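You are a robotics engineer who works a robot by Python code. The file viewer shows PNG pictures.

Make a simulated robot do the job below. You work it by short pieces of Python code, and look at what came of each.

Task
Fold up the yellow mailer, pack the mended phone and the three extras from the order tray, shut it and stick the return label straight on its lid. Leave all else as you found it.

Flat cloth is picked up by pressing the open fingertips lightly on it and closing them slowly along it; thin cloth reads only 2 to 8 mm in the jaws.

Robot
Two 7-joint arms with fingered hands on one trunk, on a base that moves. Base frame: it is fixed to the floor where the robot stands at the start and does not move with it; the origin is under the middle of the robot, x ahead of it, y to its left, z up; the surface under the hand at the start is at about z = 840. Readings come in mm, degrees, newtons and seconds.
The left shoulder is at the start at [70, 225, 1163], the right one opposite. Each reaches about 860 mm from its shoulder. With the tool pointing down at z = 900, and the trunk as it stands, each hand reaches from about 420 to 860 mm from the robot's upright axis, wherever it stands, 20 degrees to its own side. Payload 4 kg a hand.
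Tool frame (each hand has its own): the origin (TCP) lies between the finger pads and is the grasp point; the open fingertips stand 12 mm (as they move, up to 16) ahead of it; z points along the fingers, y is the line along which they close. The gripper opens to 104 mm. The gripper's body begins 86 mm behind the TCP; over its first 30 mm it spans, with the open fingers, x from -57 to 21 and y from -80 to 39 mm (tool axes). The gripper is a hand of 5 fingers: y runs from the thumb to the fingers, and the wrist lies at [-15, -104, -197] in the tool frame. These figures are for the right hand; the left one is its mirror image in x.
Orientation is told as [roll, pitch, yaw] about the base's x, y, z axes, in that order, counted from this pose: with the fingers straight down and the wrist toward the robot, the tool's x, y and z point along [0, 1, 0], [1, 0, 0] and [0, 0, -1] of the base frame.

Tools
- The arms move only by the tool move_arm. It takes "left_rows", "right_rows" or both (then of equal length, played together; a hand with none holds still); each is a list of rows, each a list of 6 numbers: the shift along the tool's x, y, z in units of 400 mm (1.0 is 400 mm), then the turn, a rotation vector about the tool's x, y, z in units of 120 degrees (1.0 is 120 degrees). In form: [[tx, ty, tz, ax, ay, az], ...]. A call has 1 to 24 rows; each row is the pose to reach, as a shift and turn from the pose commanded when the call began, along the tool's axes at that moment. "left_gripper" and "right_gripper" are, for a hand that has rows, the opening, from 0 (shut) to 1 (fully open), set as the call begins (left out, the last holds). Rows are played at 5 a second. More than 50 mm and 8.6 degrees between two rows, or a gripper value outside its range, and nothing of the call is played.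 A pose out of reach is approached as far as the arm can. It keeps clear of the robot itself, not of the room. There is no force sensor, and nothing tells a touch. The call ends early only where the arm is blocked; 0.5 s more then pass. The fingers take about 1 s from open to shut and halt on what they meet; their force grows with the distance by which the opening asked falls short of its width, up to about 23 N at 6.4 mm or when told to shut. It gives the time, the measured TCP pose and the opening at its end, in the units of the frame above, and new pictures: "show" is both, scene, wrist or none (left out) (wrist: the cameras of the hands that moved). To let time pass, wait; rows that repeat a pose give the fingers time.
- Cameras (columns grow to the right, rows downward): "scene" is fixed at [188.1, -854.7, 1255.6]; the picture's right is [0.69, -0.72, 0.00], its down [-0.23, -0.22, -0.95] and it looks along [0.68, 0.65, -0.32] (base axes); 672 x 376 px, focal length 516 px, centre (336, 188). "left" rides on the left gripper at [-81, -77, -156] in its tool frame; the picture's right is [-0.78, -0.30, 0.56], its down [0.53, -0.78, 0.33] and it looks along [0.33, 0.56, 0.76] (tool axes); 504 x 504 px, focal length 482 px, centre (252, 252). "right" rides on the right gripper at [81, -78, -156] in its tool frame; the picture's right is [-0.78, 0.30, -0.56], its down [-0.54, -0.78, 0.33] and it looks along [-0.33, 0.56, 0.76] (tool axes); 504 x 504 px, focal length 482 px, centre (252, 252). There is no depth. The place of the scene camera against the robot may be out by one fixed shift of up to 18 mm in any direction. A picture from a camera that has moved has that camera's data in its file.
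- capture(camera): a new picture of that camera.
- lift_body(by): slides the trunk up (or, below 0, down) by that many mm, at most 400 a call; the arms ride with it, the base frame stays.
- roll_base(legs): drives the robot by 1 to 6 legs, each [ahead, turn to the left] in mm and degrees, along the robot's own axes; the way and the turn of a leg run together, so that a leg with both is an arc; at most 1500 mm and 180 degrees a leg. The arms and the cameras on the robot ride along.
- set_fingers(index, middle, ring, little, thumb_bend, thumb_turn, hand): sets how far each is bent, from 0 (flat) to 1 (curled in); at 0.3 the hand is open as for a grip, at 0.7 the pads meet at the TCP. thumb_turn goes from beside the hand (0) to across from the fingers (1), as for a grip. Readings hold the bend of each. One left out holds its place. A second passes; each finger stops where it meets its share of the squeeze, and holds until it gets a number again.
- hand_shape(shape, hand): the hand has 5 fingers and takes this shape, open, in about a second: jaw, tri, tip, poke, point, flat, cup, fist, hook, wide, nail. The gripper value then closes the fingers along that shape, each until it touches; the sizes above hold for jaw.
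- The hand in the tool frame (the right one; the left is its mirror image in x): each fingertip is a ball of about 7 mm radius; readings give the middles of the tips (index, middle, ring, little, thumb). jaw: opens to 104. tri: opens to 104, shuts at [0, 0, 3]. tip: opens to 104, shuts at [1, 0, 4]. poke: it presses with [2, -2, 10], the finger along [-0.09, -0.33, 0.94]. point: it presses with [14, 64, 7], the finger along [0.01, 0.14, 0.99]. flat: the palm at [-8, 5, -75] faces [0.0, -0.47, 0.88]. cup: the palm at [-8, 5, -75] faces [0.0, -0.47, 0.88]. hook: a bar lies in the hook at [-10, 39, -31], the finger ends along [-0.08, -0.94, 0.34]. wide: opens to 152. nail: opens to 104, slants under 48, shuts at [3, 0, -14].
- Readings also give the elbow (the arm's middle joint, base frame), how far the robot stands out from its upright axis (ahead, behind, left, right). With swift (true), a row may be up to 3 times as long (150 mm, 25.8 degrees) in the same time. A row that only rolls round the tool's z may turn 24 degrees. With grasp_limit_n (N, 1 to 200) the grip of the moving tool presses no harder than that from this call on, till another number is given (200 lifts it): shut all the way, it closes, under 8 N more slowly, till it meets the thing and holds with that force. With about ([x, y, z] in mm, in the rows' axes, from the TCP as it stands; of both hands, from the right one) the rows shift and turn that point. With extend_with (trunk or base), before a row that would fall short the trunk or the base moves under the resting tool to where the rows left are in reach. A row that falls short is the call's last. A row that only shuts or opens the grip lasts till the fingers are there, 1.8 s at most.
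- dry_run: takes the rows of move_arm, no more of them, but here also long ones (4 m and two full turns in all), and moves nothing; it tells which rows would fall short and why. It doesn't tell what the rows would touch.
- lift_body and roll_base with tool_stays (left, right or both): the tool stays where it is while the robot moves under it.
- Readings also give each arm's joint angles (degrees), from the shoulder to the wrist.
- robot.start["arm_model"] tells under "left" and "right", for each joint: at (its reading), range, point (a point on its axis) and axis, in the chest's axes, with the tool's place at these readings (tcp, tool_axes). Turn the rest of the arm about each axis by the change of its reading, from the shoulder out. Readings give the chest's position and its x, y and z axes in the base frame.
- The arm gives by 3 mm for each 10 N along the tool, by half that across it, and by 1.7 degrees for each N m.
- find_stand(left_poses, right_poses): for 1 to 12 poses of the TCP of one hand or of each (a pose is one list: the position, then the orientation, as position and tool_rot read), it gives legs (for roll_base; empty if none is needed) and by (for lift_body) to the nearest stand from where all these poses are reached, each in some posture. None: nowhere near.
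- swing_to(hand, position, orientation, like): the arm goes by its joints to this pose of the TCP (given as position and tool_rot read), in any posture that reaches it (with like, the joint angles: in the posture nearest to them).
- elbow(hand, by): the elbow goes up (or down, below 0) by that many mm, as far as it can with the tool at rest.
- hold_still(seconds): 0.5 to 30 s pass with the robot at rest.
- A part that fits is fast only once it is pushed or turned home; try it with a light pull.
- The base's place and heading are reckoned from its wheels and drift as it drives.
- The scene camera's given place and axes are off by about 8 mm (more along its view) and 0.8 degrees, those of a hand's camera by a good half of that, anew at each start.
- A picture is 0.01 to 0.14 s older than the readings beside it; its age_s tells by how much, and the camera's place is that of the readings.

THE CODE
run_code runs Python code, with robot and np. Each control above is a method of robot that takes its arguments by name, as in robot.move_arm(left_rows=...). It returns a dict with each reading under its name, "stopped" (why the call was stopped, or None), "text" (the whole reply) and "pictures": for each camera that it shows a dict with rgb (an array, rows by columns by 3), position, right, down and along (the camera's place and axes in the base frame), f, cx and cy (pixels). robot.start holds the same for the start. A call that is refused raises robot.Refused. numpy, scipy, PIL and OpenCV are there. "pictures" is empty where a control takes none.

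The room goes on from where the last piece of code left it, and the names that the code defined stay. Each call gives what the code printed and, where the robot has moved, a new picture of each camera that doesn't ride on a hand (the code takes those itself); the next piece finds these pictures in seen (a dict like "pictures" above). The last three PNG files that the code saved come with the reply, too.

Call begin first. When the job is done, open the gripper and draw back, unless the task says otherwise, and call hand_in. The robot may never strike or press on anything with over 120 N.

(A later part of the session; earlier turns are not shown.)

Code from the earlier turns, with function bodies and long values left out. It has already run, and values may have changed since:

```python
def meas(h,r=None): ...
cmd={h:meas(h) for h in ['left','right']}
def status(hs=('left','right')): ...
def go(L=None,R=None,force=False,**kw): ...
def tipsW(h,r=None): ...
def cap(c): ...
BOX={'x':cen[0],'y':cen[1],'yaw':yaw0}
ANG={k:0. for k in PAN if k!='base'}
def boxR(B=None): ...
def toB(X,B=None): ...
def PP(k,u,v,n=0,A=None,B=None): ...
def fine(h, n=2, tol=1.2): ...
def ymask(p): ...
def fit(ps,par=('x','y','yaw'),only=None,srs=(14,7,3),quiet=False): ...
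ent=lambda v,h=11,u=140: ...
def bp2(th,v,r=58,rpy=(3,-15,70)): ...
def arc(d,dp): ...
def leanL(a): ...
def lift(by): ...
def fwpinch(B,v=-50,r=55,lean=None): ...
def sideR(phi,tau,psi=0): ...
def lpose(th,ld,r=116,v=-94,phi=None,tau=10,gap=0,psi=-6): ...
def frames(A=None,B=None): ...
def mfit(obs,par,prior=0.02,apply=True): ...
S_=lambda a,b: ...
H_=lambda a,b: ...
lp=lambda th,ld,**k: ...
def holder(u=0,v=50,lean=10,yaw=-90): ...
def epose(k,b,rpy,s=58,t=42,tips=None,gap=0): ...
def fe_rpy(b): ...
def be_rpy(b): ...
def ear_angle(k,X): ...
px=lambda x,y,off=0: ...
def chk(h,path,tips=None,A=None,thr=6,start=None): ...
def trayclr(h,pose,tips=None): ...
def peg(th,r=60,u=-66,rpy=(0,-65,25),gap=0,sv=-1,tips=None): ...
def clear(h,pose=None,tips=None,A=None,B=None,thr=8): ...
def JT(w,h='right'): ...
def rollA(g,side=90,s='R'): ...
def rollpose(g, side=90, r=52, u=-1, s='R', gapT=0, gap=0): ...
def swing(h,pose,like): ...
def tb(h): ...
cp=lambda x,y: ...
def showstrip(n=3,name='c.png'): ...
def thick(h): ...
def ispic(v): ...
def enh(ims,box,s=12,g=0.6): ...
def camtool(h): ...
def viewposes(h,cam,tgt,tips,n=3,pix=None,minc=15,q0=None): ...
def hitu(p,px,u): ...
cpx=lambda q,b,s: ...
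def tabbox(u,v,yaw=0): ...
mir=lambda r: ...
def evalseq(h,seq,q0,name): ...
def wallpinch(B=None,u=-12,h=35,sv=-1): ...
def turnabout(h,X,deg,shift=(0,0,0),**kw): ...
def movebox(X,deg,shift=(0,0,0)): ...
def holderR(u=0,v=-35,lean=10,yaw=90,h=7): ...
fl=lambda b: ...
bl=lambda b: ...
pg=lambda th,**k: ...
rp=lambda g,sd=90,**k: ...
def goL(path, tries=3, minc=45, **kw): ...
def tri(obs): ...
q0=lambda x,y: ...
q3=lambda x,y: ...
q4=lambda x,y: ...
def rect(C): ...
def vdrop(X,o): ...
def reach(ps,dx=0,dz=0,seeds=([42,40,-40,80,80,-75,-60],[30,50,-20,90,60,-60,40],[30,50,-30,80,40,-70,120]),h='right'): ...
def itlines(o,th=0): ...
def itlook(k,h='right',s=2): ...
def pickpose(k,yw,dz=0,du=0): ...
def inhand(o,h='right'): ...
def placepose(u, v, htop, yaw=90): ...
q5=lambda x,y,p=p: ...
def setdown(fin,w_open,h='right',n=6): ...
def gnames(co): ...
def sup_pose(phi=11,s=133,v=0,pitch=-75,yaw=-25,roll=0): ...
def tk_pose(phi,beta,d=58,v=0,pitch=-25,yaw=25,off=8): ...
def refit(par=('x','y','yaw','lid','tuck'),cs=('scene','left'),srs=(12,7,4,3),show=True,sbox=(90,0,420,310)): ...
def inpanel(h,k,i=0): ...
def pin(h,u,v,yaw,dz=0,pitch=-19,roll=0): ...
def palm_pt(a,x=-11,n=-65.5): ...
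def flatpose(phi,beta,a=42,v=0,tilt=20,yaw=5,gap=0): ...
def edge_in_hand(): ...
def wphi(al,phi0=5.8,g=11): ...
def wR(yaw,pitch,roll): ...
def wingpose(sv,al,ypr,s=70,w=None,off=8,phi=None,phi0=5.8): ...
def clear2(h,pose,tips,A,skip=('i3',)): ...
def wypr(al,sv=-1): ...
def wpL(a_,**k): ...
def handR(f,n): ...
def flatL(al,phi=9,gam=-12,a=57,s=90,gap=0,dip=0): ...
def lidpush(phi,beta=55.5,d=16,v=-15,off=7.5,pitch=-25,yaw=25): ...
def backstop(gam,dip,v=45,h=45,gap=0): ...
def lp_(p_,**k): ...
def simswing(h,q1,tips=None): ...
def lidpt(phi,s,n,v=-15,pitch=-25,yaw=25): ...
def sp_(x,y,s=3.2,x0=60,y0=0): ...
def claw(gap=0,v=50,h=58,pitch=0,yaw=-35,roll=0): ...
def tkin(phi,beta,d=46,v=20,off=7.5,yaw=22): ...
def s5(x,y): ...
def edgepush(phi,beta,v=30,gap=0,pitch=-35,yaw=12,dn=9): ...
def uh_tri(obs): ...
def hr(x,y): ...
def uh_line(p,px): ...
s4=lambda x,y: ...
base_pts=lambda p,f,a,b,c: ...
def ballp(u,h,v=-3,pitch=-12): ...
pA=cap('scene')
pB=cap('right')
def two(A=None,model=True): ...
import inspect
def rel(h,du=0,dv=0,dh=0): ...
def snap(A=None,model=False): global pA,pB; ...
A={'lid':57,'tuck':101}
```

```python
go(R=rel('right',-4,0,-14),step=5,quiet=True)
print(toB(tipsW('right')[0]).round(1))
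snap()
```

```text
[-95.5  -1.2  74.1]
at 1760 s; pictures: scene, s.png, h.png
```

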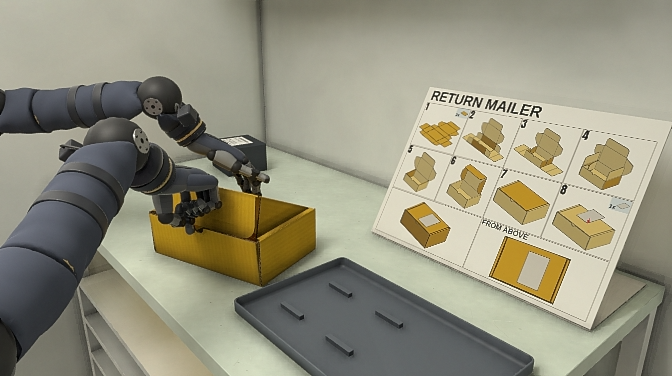

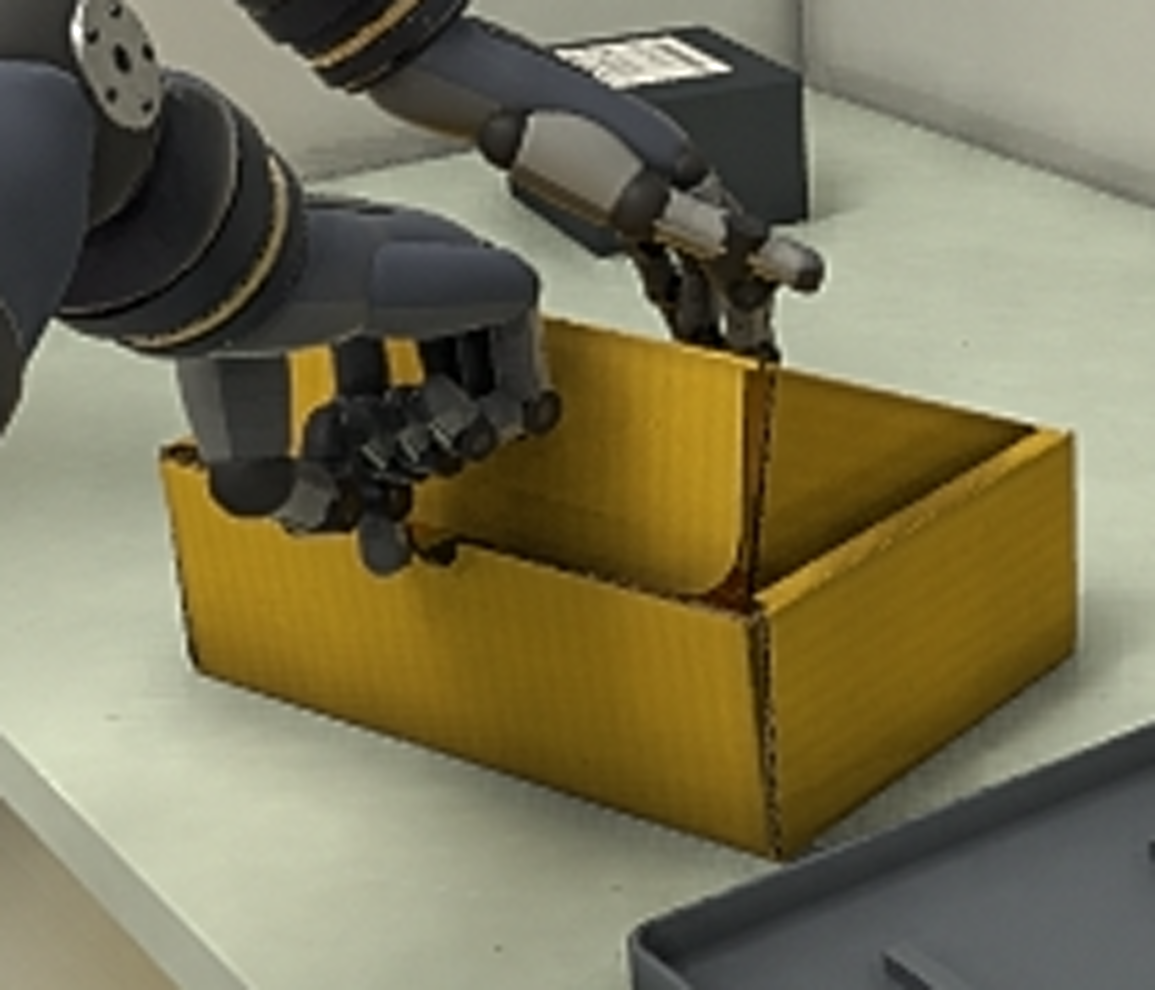

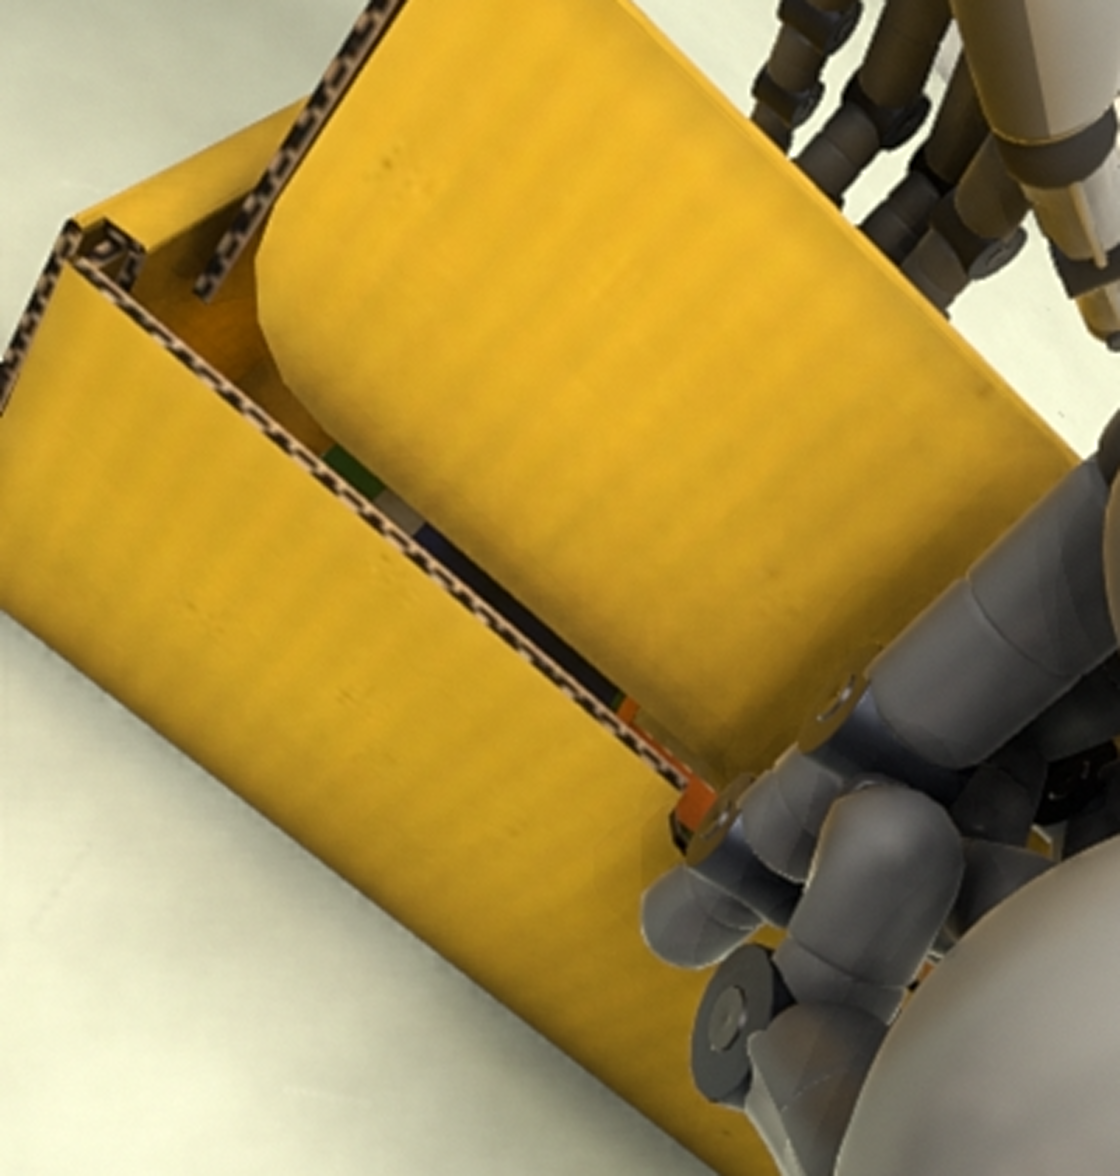

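```python
go(R=rel('right',-3,-1,-6),step=4,quiet=True)
go(R=rel('right',-5,0,-7),step=4,quiet=True)
print(toB(tipsW('right')[0]).round(1)); status()
snap()
```

```text
[-102.4   -3.6   60.1]
left pos [699.7 -95.1 906.8] rpy [ -7.9   2.6 -16.1] w 47.7 err [ 3.4  1.6 -0.1] 0.5° J [ 59  -1 -60  60  34 -64  39]
right pos [ 566.7 -173.4  907. ] rpy [  0.  -12.4  23.9] w 0.1 err [ 1.4 -0.1 -0.9] 0.5° J [ 17  42 -31 118  30 -59  21]
  elbows [ 408.  198. 1079.] [ 208. -441. 1005.] wallclr 218 chest [  50.   -0. 1243.] t 1762.4
at 1762 s; pictures: scene, s.png, h.png
```

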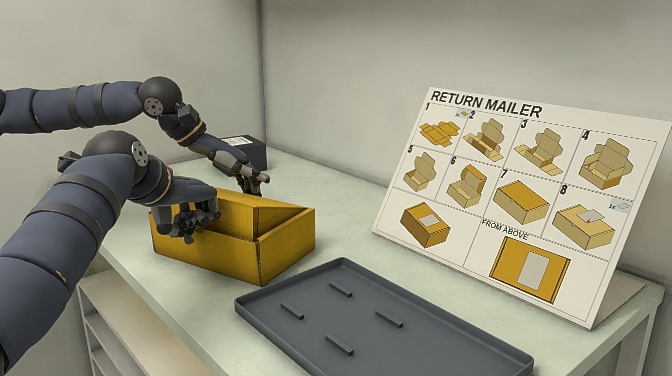

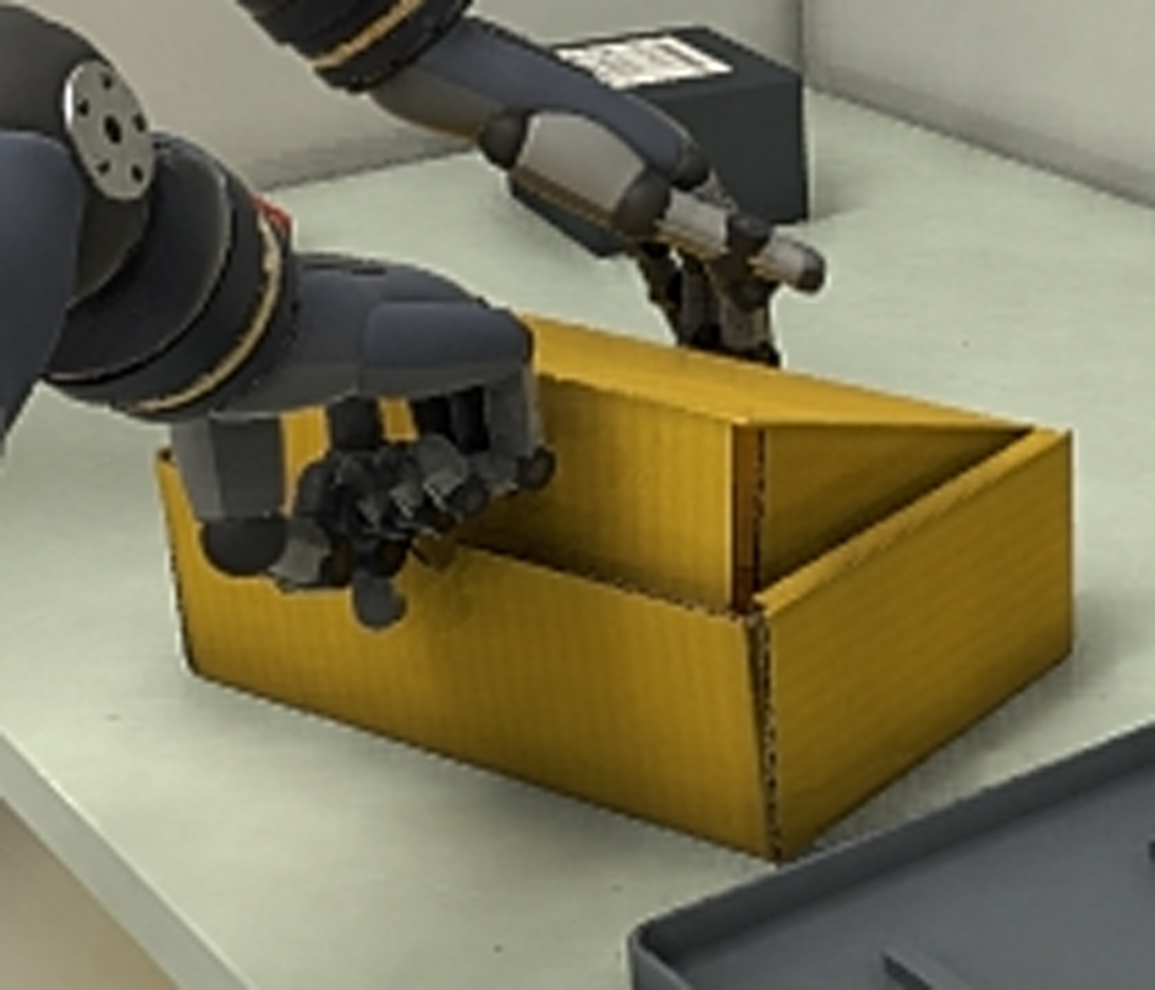

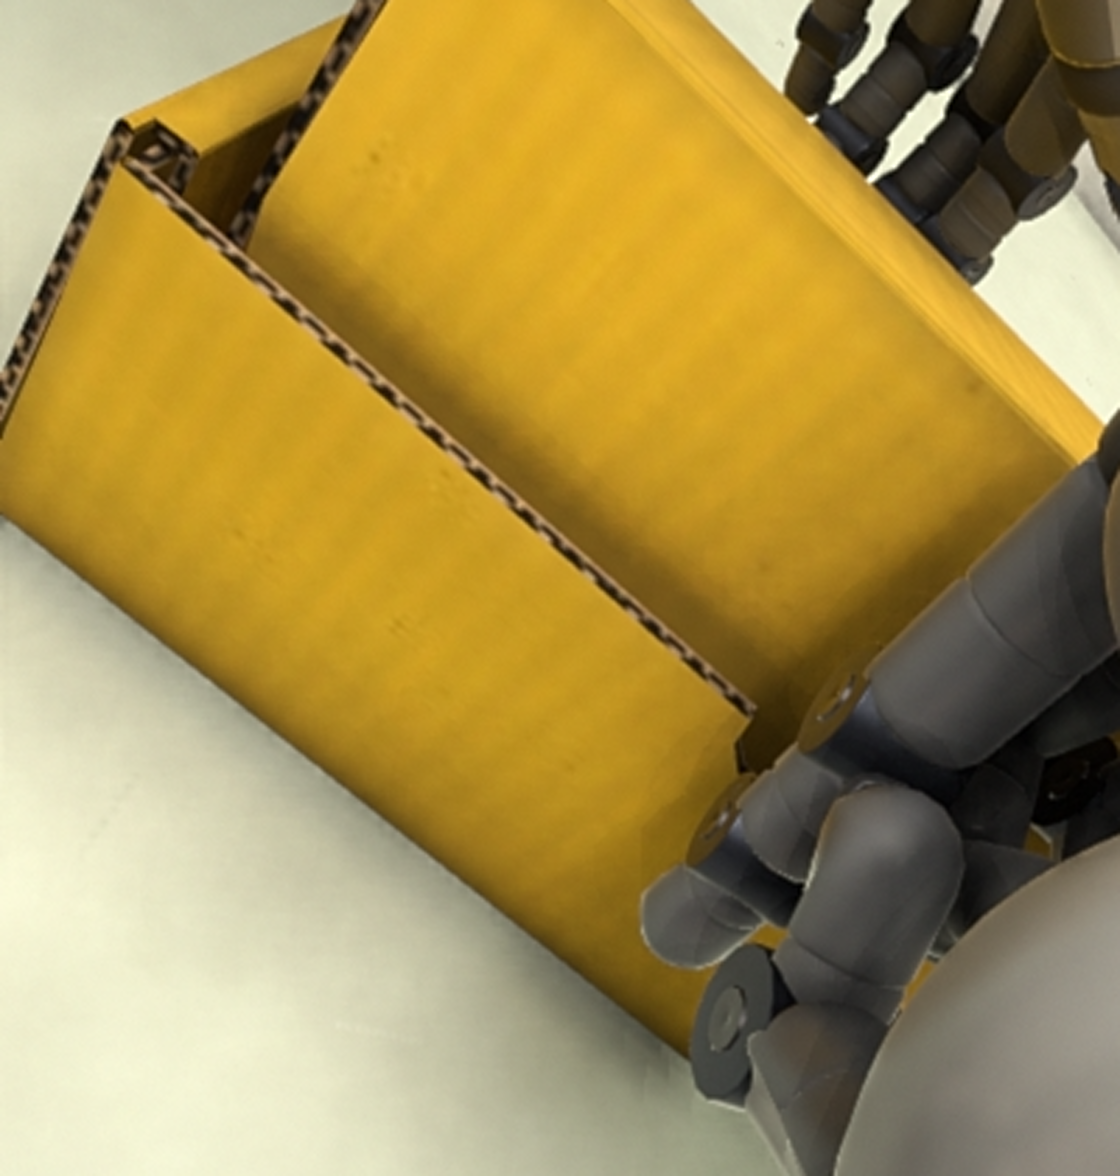

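```python
go(R=rel('right',-12,0,0),step=4,quiet=True)
go(R=rel('right',-20,0,0),step=10,quiet=True)
print(toB(tipsW('right')[0]).round(1))
snap({'lid':68,'tuck':96},True)
```

```text
[-135.9   -3.8   60.9]
at 1764 s; pictures: scene, s.png, h.png
```

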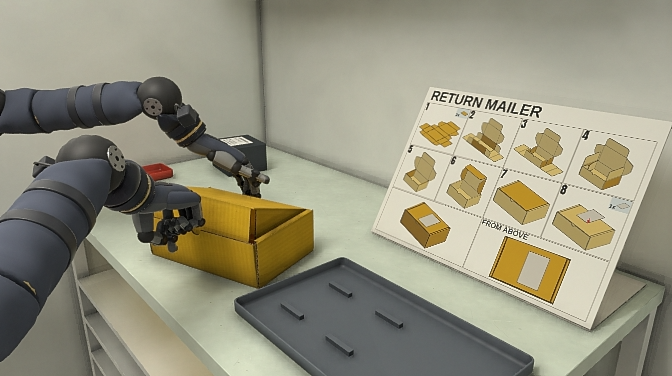

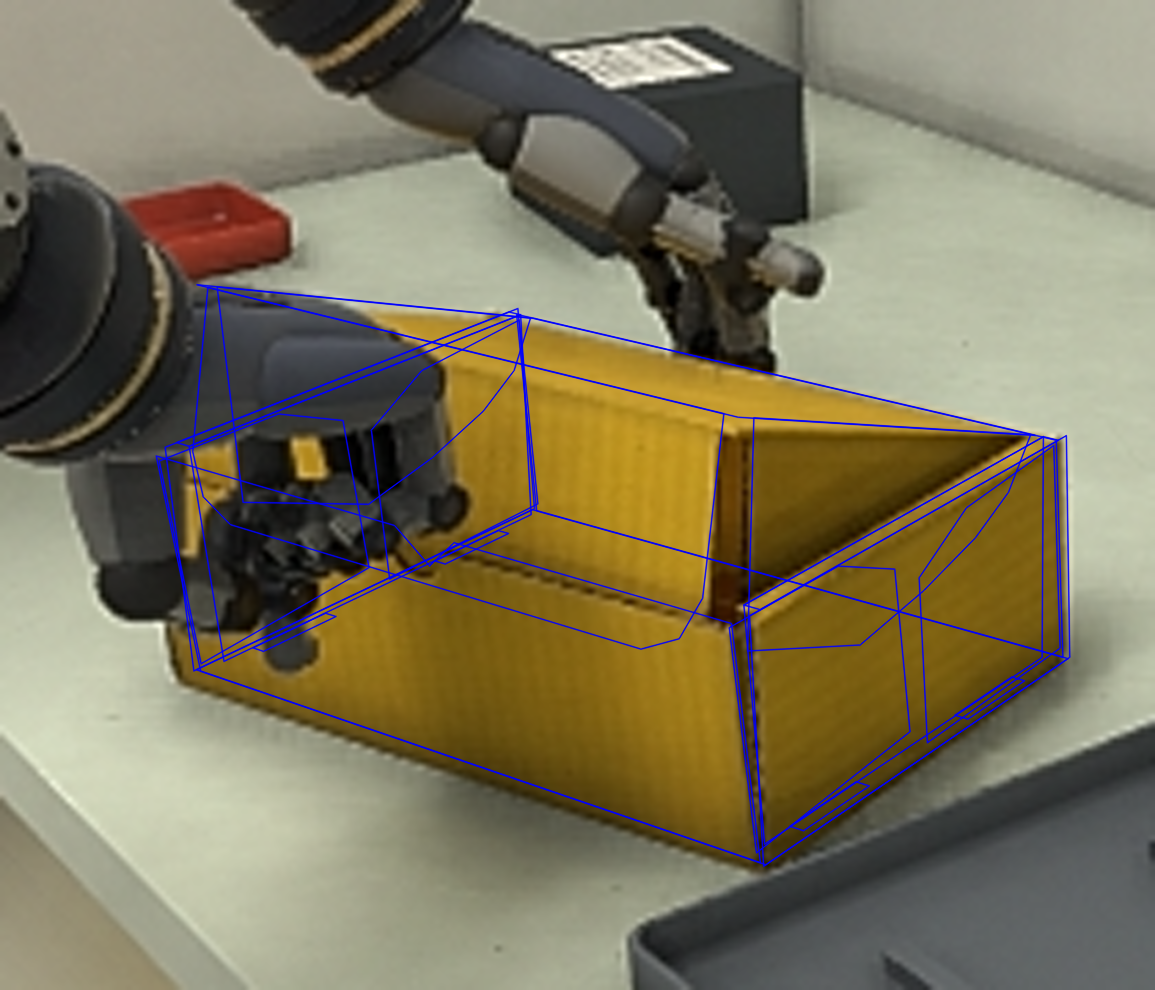

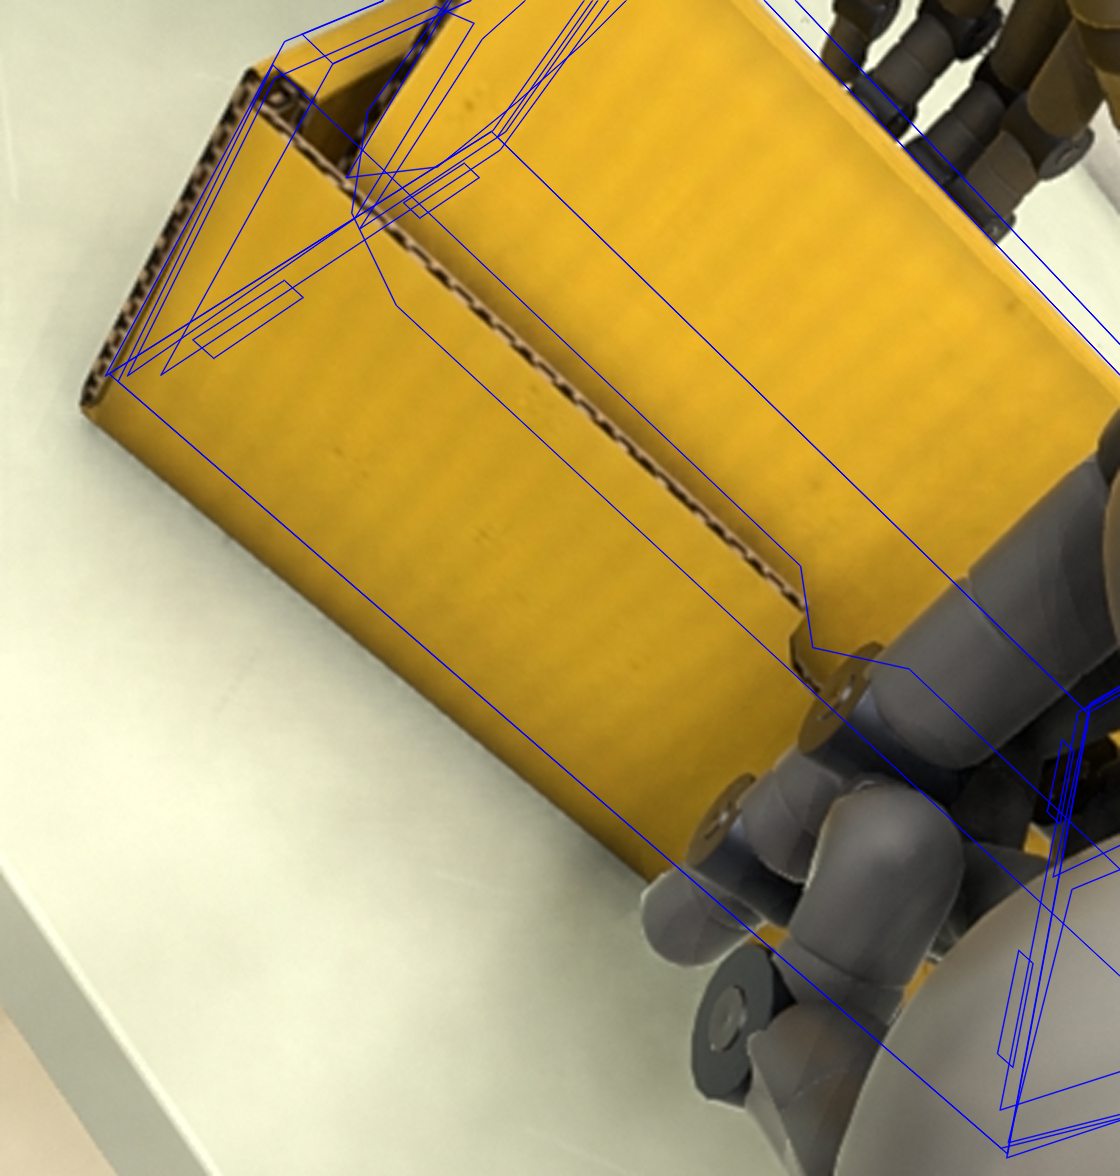

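```python
p,R=cmd['left']
goL([(p+boxR(BOX)@np.array([6,0,0]),R),(p+np.array([10,0,70]),R),(p+np.array([0,120,130]),R)])
go(R=rel('right',0,0,110),quiet=True)
snap({'lid':69,'tuck':95},True)
```

```text
left pos [ 699.7   24.9 1035.6] rpy [ -7.9   2.6 -16.4] w 46.9 err [ 3.4  1.6 -1.3] 0.4° J [ 65  16 -51  80  46 -81  34]
  elbows [ 417.  296. 1115.] [ 185. -453. 1012.] wallclr 120 chest [  49.   -0. 1243.] t 1767.1
at 1768 s; pictures: scene, s.png, h.png
```

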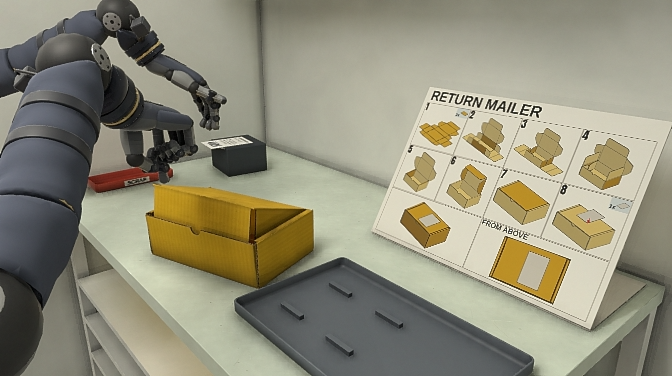

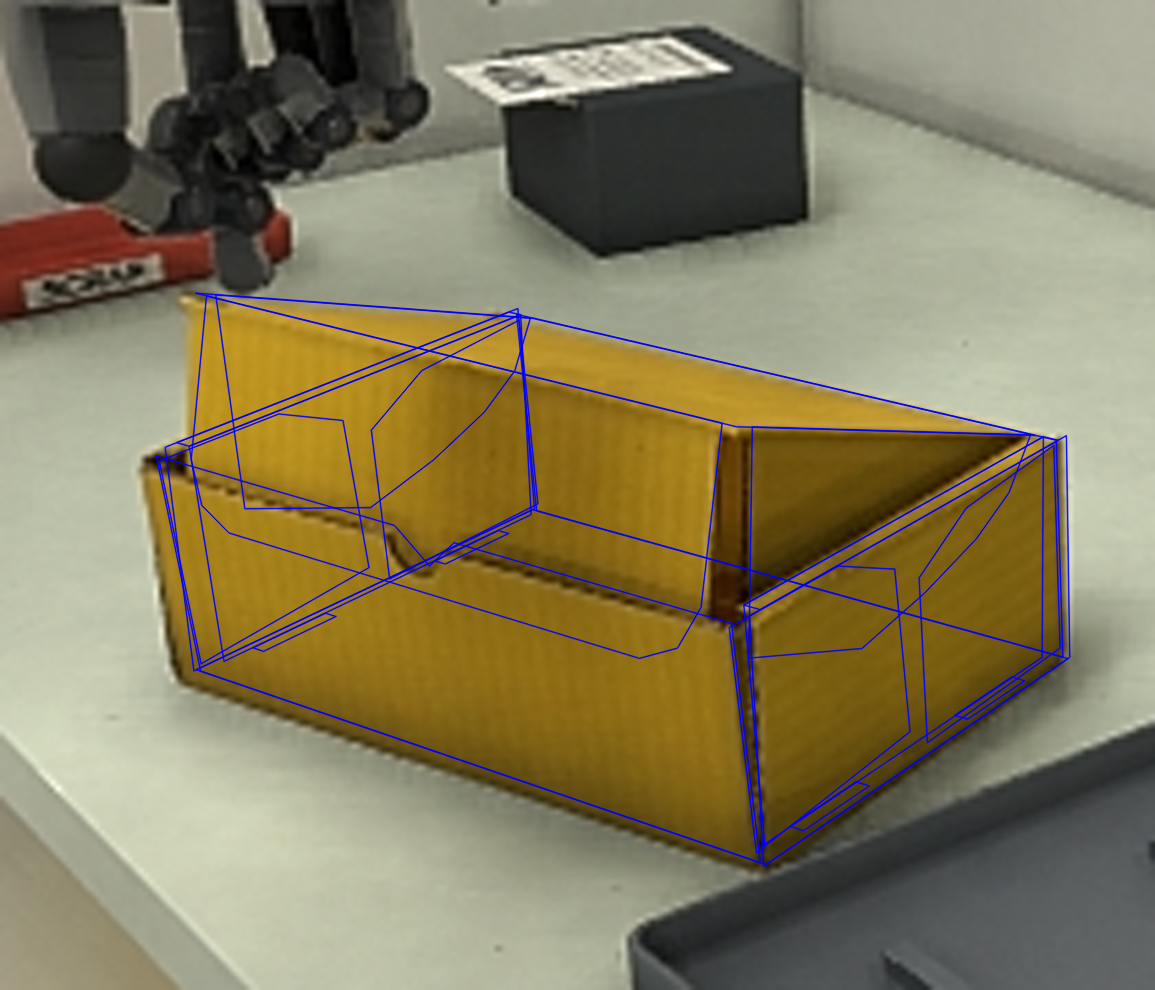

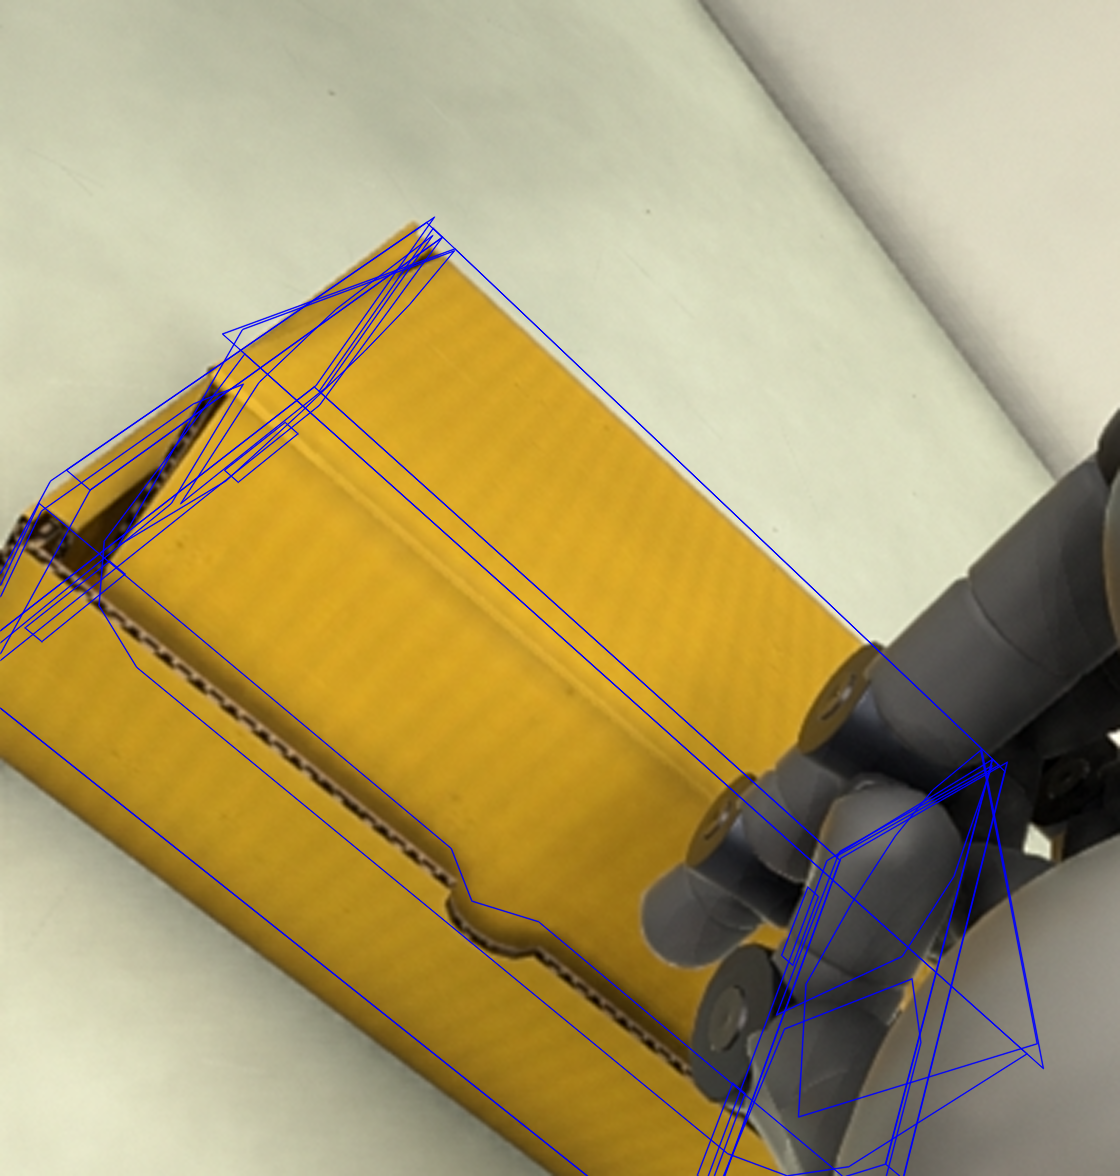

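```python
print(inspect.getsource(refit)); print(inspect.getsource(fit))
ANG.update(lid=69,tuck=95,wingL=90,wingR=90)
BOX.update(x=660.5,y=-146,yaw=14)
LP={'scene':pA,'right':pB}
refit(['x','y','yaw','lid','front'],cs=('scene','right'),show=False)
print(BOX,ANG)
two()
```

```text
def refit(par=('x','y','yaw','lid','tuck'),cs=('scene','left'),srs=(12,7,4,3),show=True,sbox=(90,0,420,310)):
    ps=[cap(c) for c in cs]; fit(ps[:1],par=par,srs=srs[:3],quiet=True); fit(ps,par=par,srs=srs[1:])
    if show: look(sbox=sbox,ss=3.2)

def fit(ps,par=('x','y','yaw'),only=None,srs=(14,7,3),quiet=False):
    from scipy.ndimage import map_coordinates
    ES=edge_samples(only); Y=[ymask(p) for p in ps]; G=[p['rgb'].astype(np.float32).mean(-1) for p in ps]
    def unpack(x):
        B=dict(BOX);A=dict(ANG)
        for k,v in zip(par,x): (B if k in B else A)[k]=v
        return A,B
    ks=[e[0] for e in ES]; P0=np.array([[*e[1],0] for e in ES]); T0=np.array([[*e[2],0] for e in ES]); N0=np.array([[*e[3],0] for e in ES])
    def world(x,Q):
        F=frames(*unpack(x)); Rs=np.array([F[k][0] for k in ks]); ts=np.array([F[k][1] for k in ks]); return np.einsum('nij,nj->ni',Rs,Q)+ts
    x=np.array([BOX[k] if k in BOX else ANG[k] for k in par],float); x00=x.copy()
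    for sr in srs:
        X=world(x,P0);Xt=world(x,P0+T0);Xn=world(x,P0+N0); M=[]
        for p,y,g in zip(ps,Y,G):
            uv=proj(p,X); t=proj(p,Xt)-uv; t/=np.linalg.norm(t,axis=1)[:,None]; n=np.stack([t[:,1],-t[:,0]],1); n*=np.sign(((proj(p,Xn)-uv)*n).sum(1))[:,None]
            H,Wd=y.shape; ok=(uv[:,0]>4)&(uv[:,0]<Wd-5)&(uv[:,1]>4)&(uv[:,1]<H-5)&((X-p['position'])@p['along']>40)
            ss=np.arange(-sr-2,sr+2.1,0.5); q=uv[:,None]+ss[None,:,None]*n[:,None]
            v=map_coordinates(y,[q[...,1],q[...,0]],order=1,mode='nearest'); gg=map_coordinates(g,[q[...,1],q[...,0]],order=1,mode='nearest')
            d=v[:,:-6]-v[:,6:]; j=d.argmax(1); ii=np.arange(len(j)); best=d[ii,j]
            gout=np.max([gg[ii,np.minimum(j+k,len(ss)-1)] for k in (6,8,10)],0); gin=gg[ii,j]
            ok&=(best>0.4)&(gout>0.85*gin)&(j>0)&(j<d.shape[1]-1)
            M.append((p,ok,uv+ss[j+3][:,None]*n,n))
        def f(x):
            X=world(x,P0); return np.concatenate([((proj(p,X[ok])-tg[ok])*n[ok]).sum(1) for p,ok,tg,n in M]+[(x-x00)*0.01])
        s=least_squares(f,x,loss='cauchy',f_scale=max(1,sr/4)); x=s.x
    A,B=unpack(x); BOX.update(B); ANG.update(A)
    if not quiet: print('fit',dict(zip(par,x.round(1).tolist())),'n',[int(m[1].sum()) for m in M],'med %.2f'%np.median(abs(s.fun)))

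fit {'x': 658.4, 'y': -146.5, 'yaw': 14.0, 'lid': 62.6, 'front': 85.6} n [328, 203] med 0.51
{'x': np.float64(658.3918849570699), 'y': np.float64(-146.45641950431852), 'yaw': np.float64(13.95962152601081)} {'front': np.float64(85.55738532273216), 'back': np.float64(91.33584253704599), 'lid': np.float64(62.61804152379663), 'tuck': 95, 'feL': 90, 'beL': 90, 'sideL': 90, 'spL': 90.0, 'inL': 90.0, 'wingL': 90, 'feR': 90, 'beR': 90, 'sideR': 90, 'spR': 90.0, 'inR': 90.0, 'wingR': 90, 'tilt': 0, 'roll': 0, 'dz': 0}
at 1768 s; pictures: s.png, h.png
```

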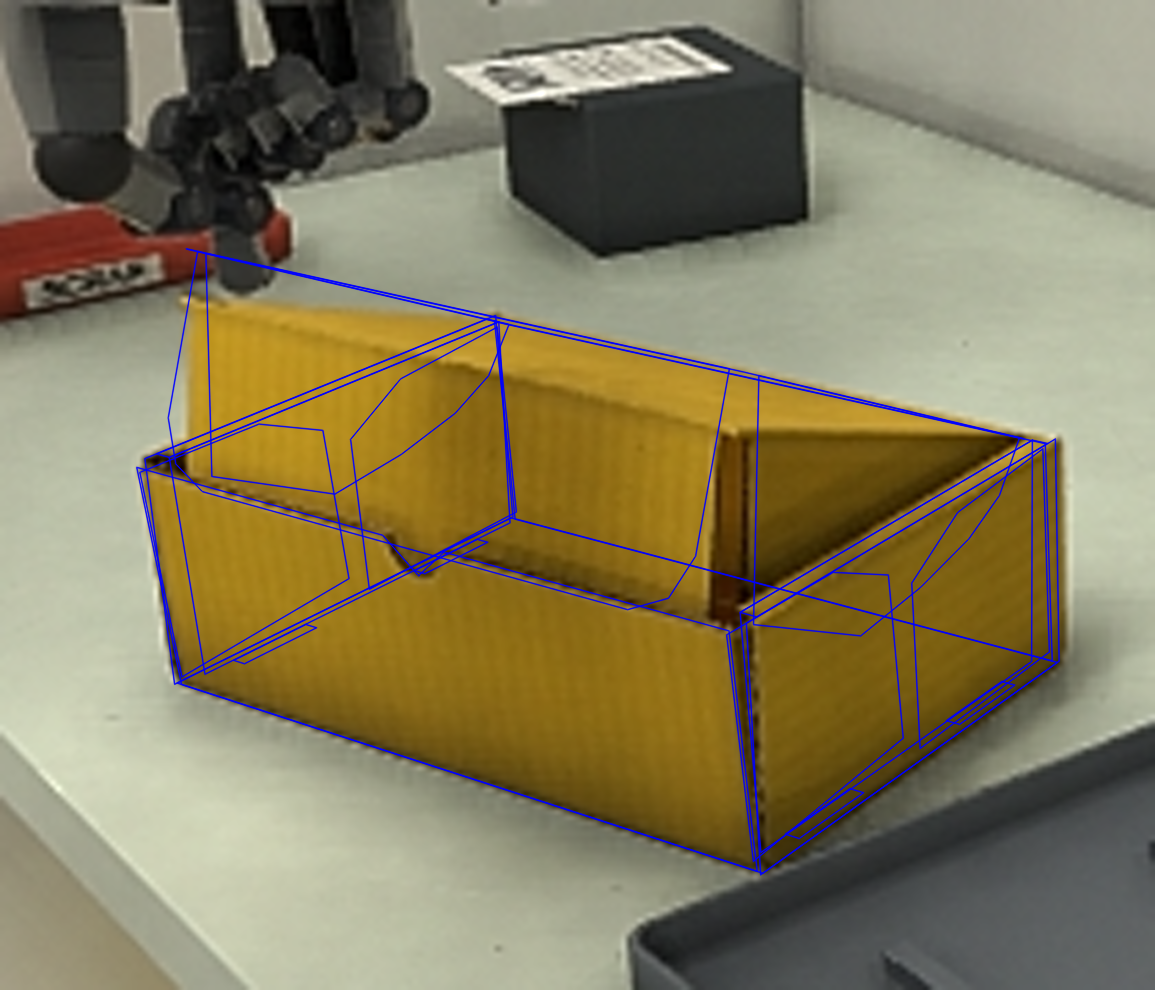

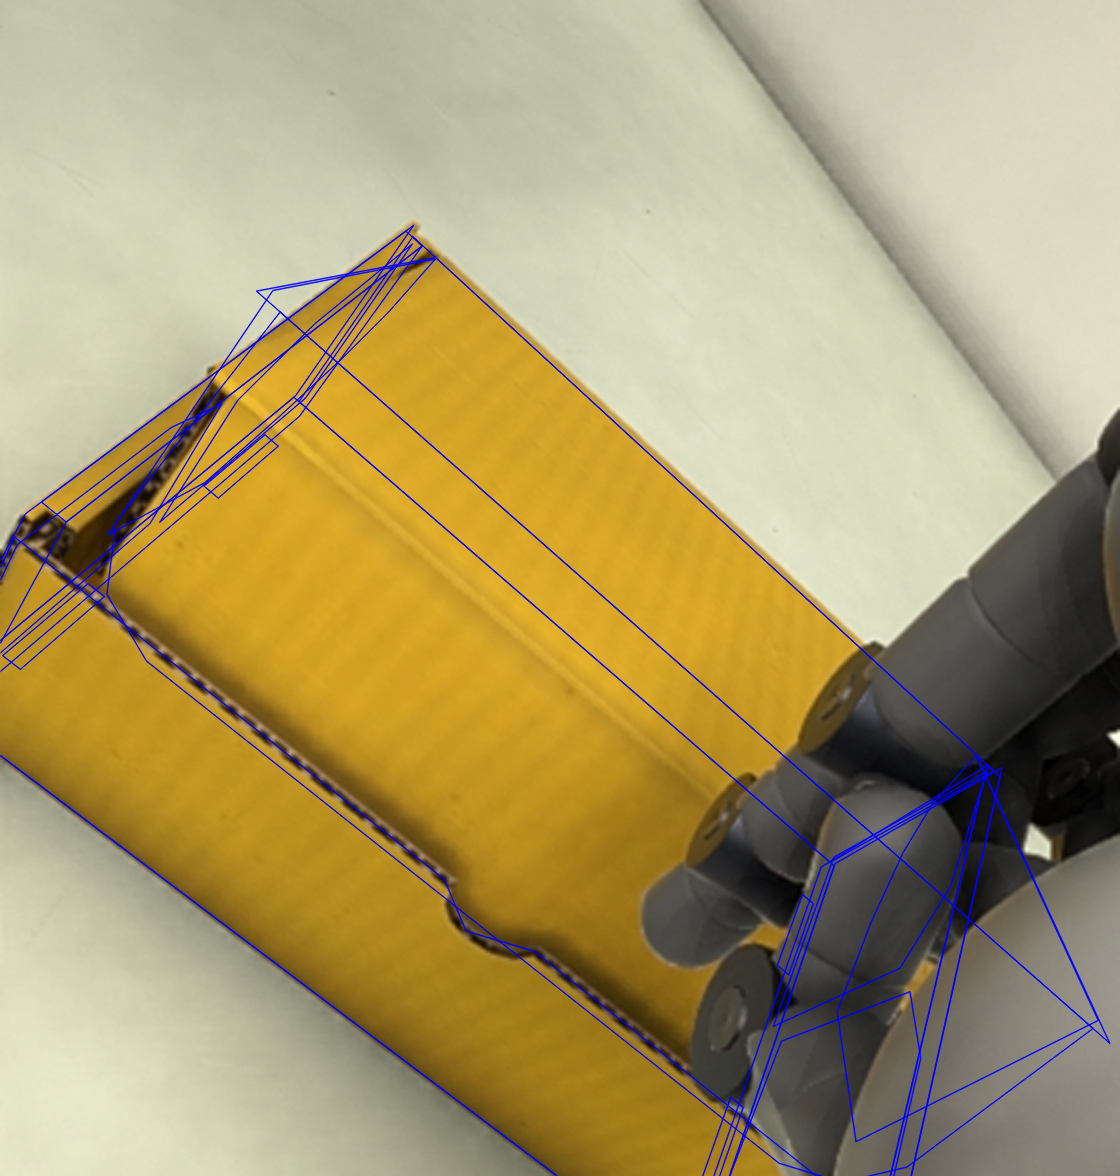

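```python
BOX.update(x=659.3,y=-146.5,yaw=14.0); ANG.update(lid=69,tuck=95)
LK=dict(v=-2,pitch=0,yaw=10)
go(R=lidpt(69,128,-40,**LK),quiet=True)
go(R=lidpt(69,128,-16,**LK),step=12,quiet=True); fine('right')
def lag(h='right'):
    p,R=meas(h); return ((p-cmd[h][0])@boxR(BOX)).round(1)
print(lag())
for phi in (69,73,77,81):
    go(R=lidpt(phi,128,-6.5,**LK),step=5,quiet=True); print(phi,lag(),toB(tipsW('right')[0]).round(1))
    if lag()[2]>4: break
snap({'lid':phi,'tuck':90},True)
```

```text
[ 0.4 -1.  -1.7]
69 [-0.6 -1.1 -0.5] [-44.1  -3.1 125.7]
73 [ 0.5 -1.   0.9] [-45.9  -4.  119.6]
77 [-0.1  0.3  0.8] [-49.1  -2.6 110.9]
81 [ 0.2 -2.5 -0.9] [-51.6  -5.3  99.4]
at 1774 s; pictures: scene, s.png, h.png
```

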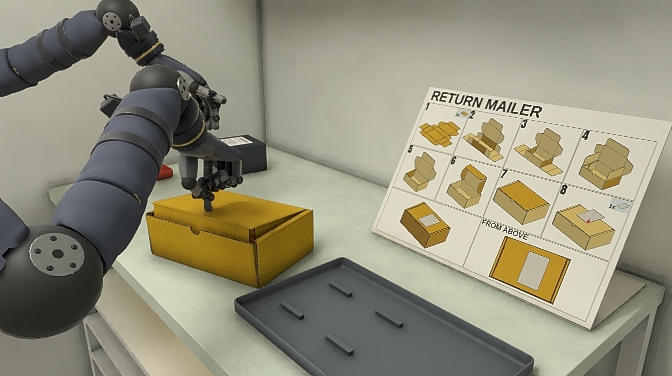

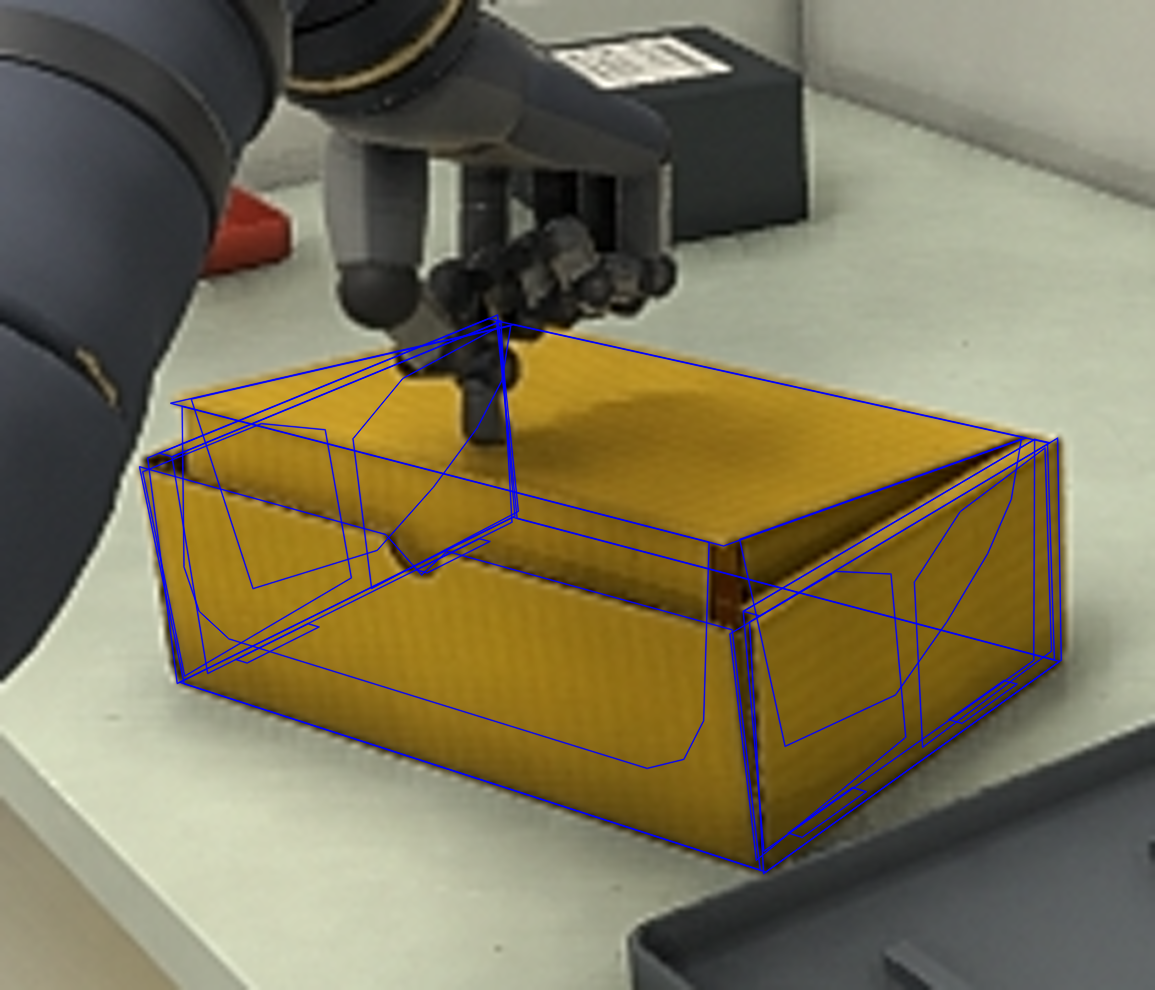

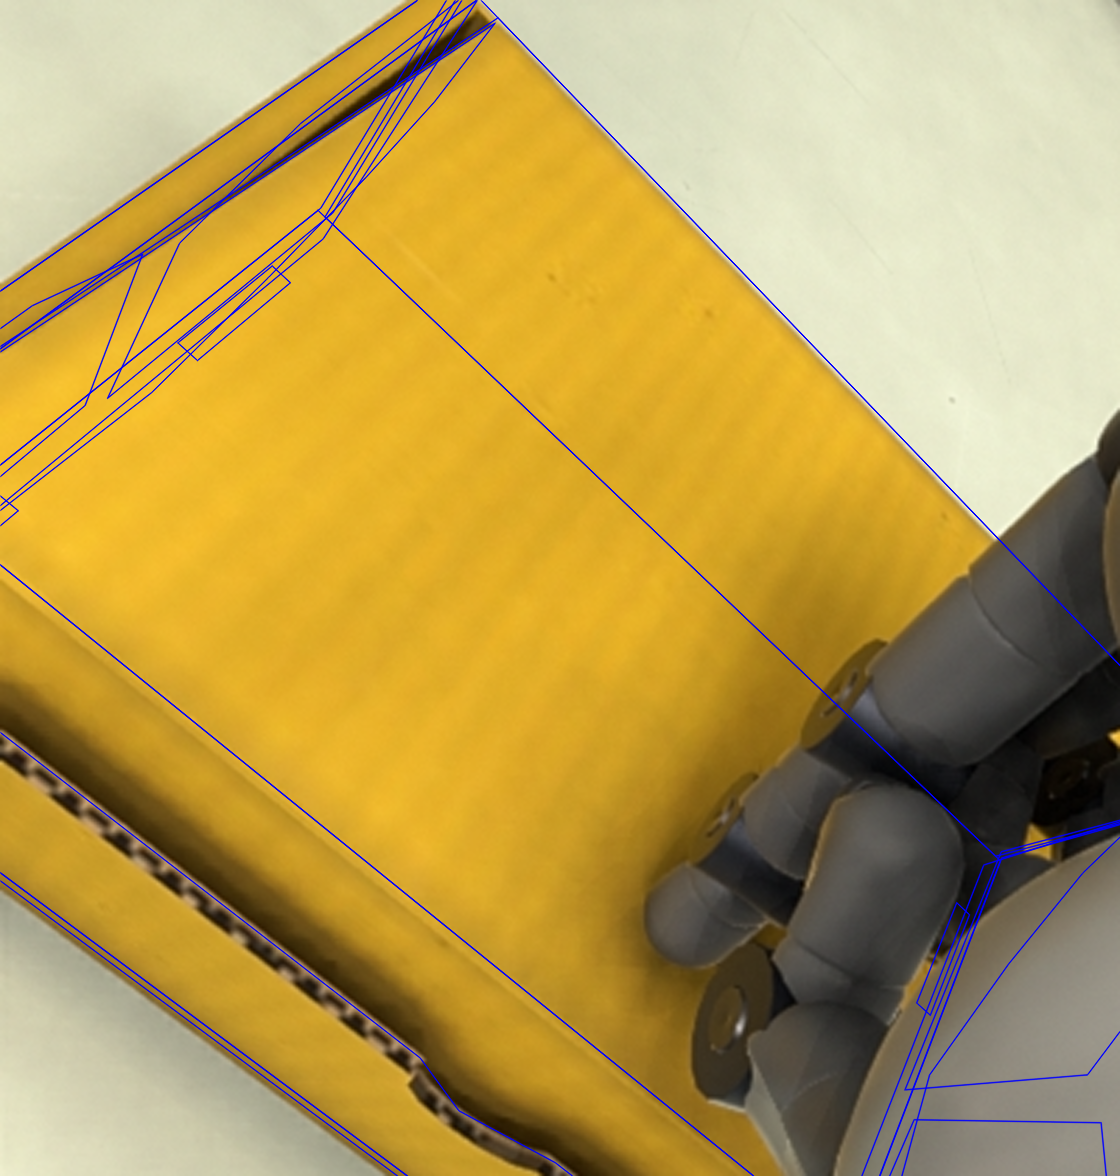

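```python
for phi in (83.5,85.5,87,88.5):
    go(R=lidpt(phi,128,-6.5,**LK),step=4,quiet=True); print(phi,lag(),toB(tipsW('right')[0]).round(1))
    if lag()[2]>3.5: break
snap({'lid':phi,'tuck':88},False)
```

```text
83.5 [ 1.2 -0.1 -0.7] [-52.9  -2.8  94.9]
85.5 [ 1.  -0.7 -0.8] [-51.8  -3.8  90.1]
87 [-0.  -0.1 -0.8] [-53.1  -3.2  86.8]
88.5 [ 1.5 -0.9 -0.1] [-51.8  -4.   84.1]
at 1777 s; pictures: scene, s.png, h.png
```

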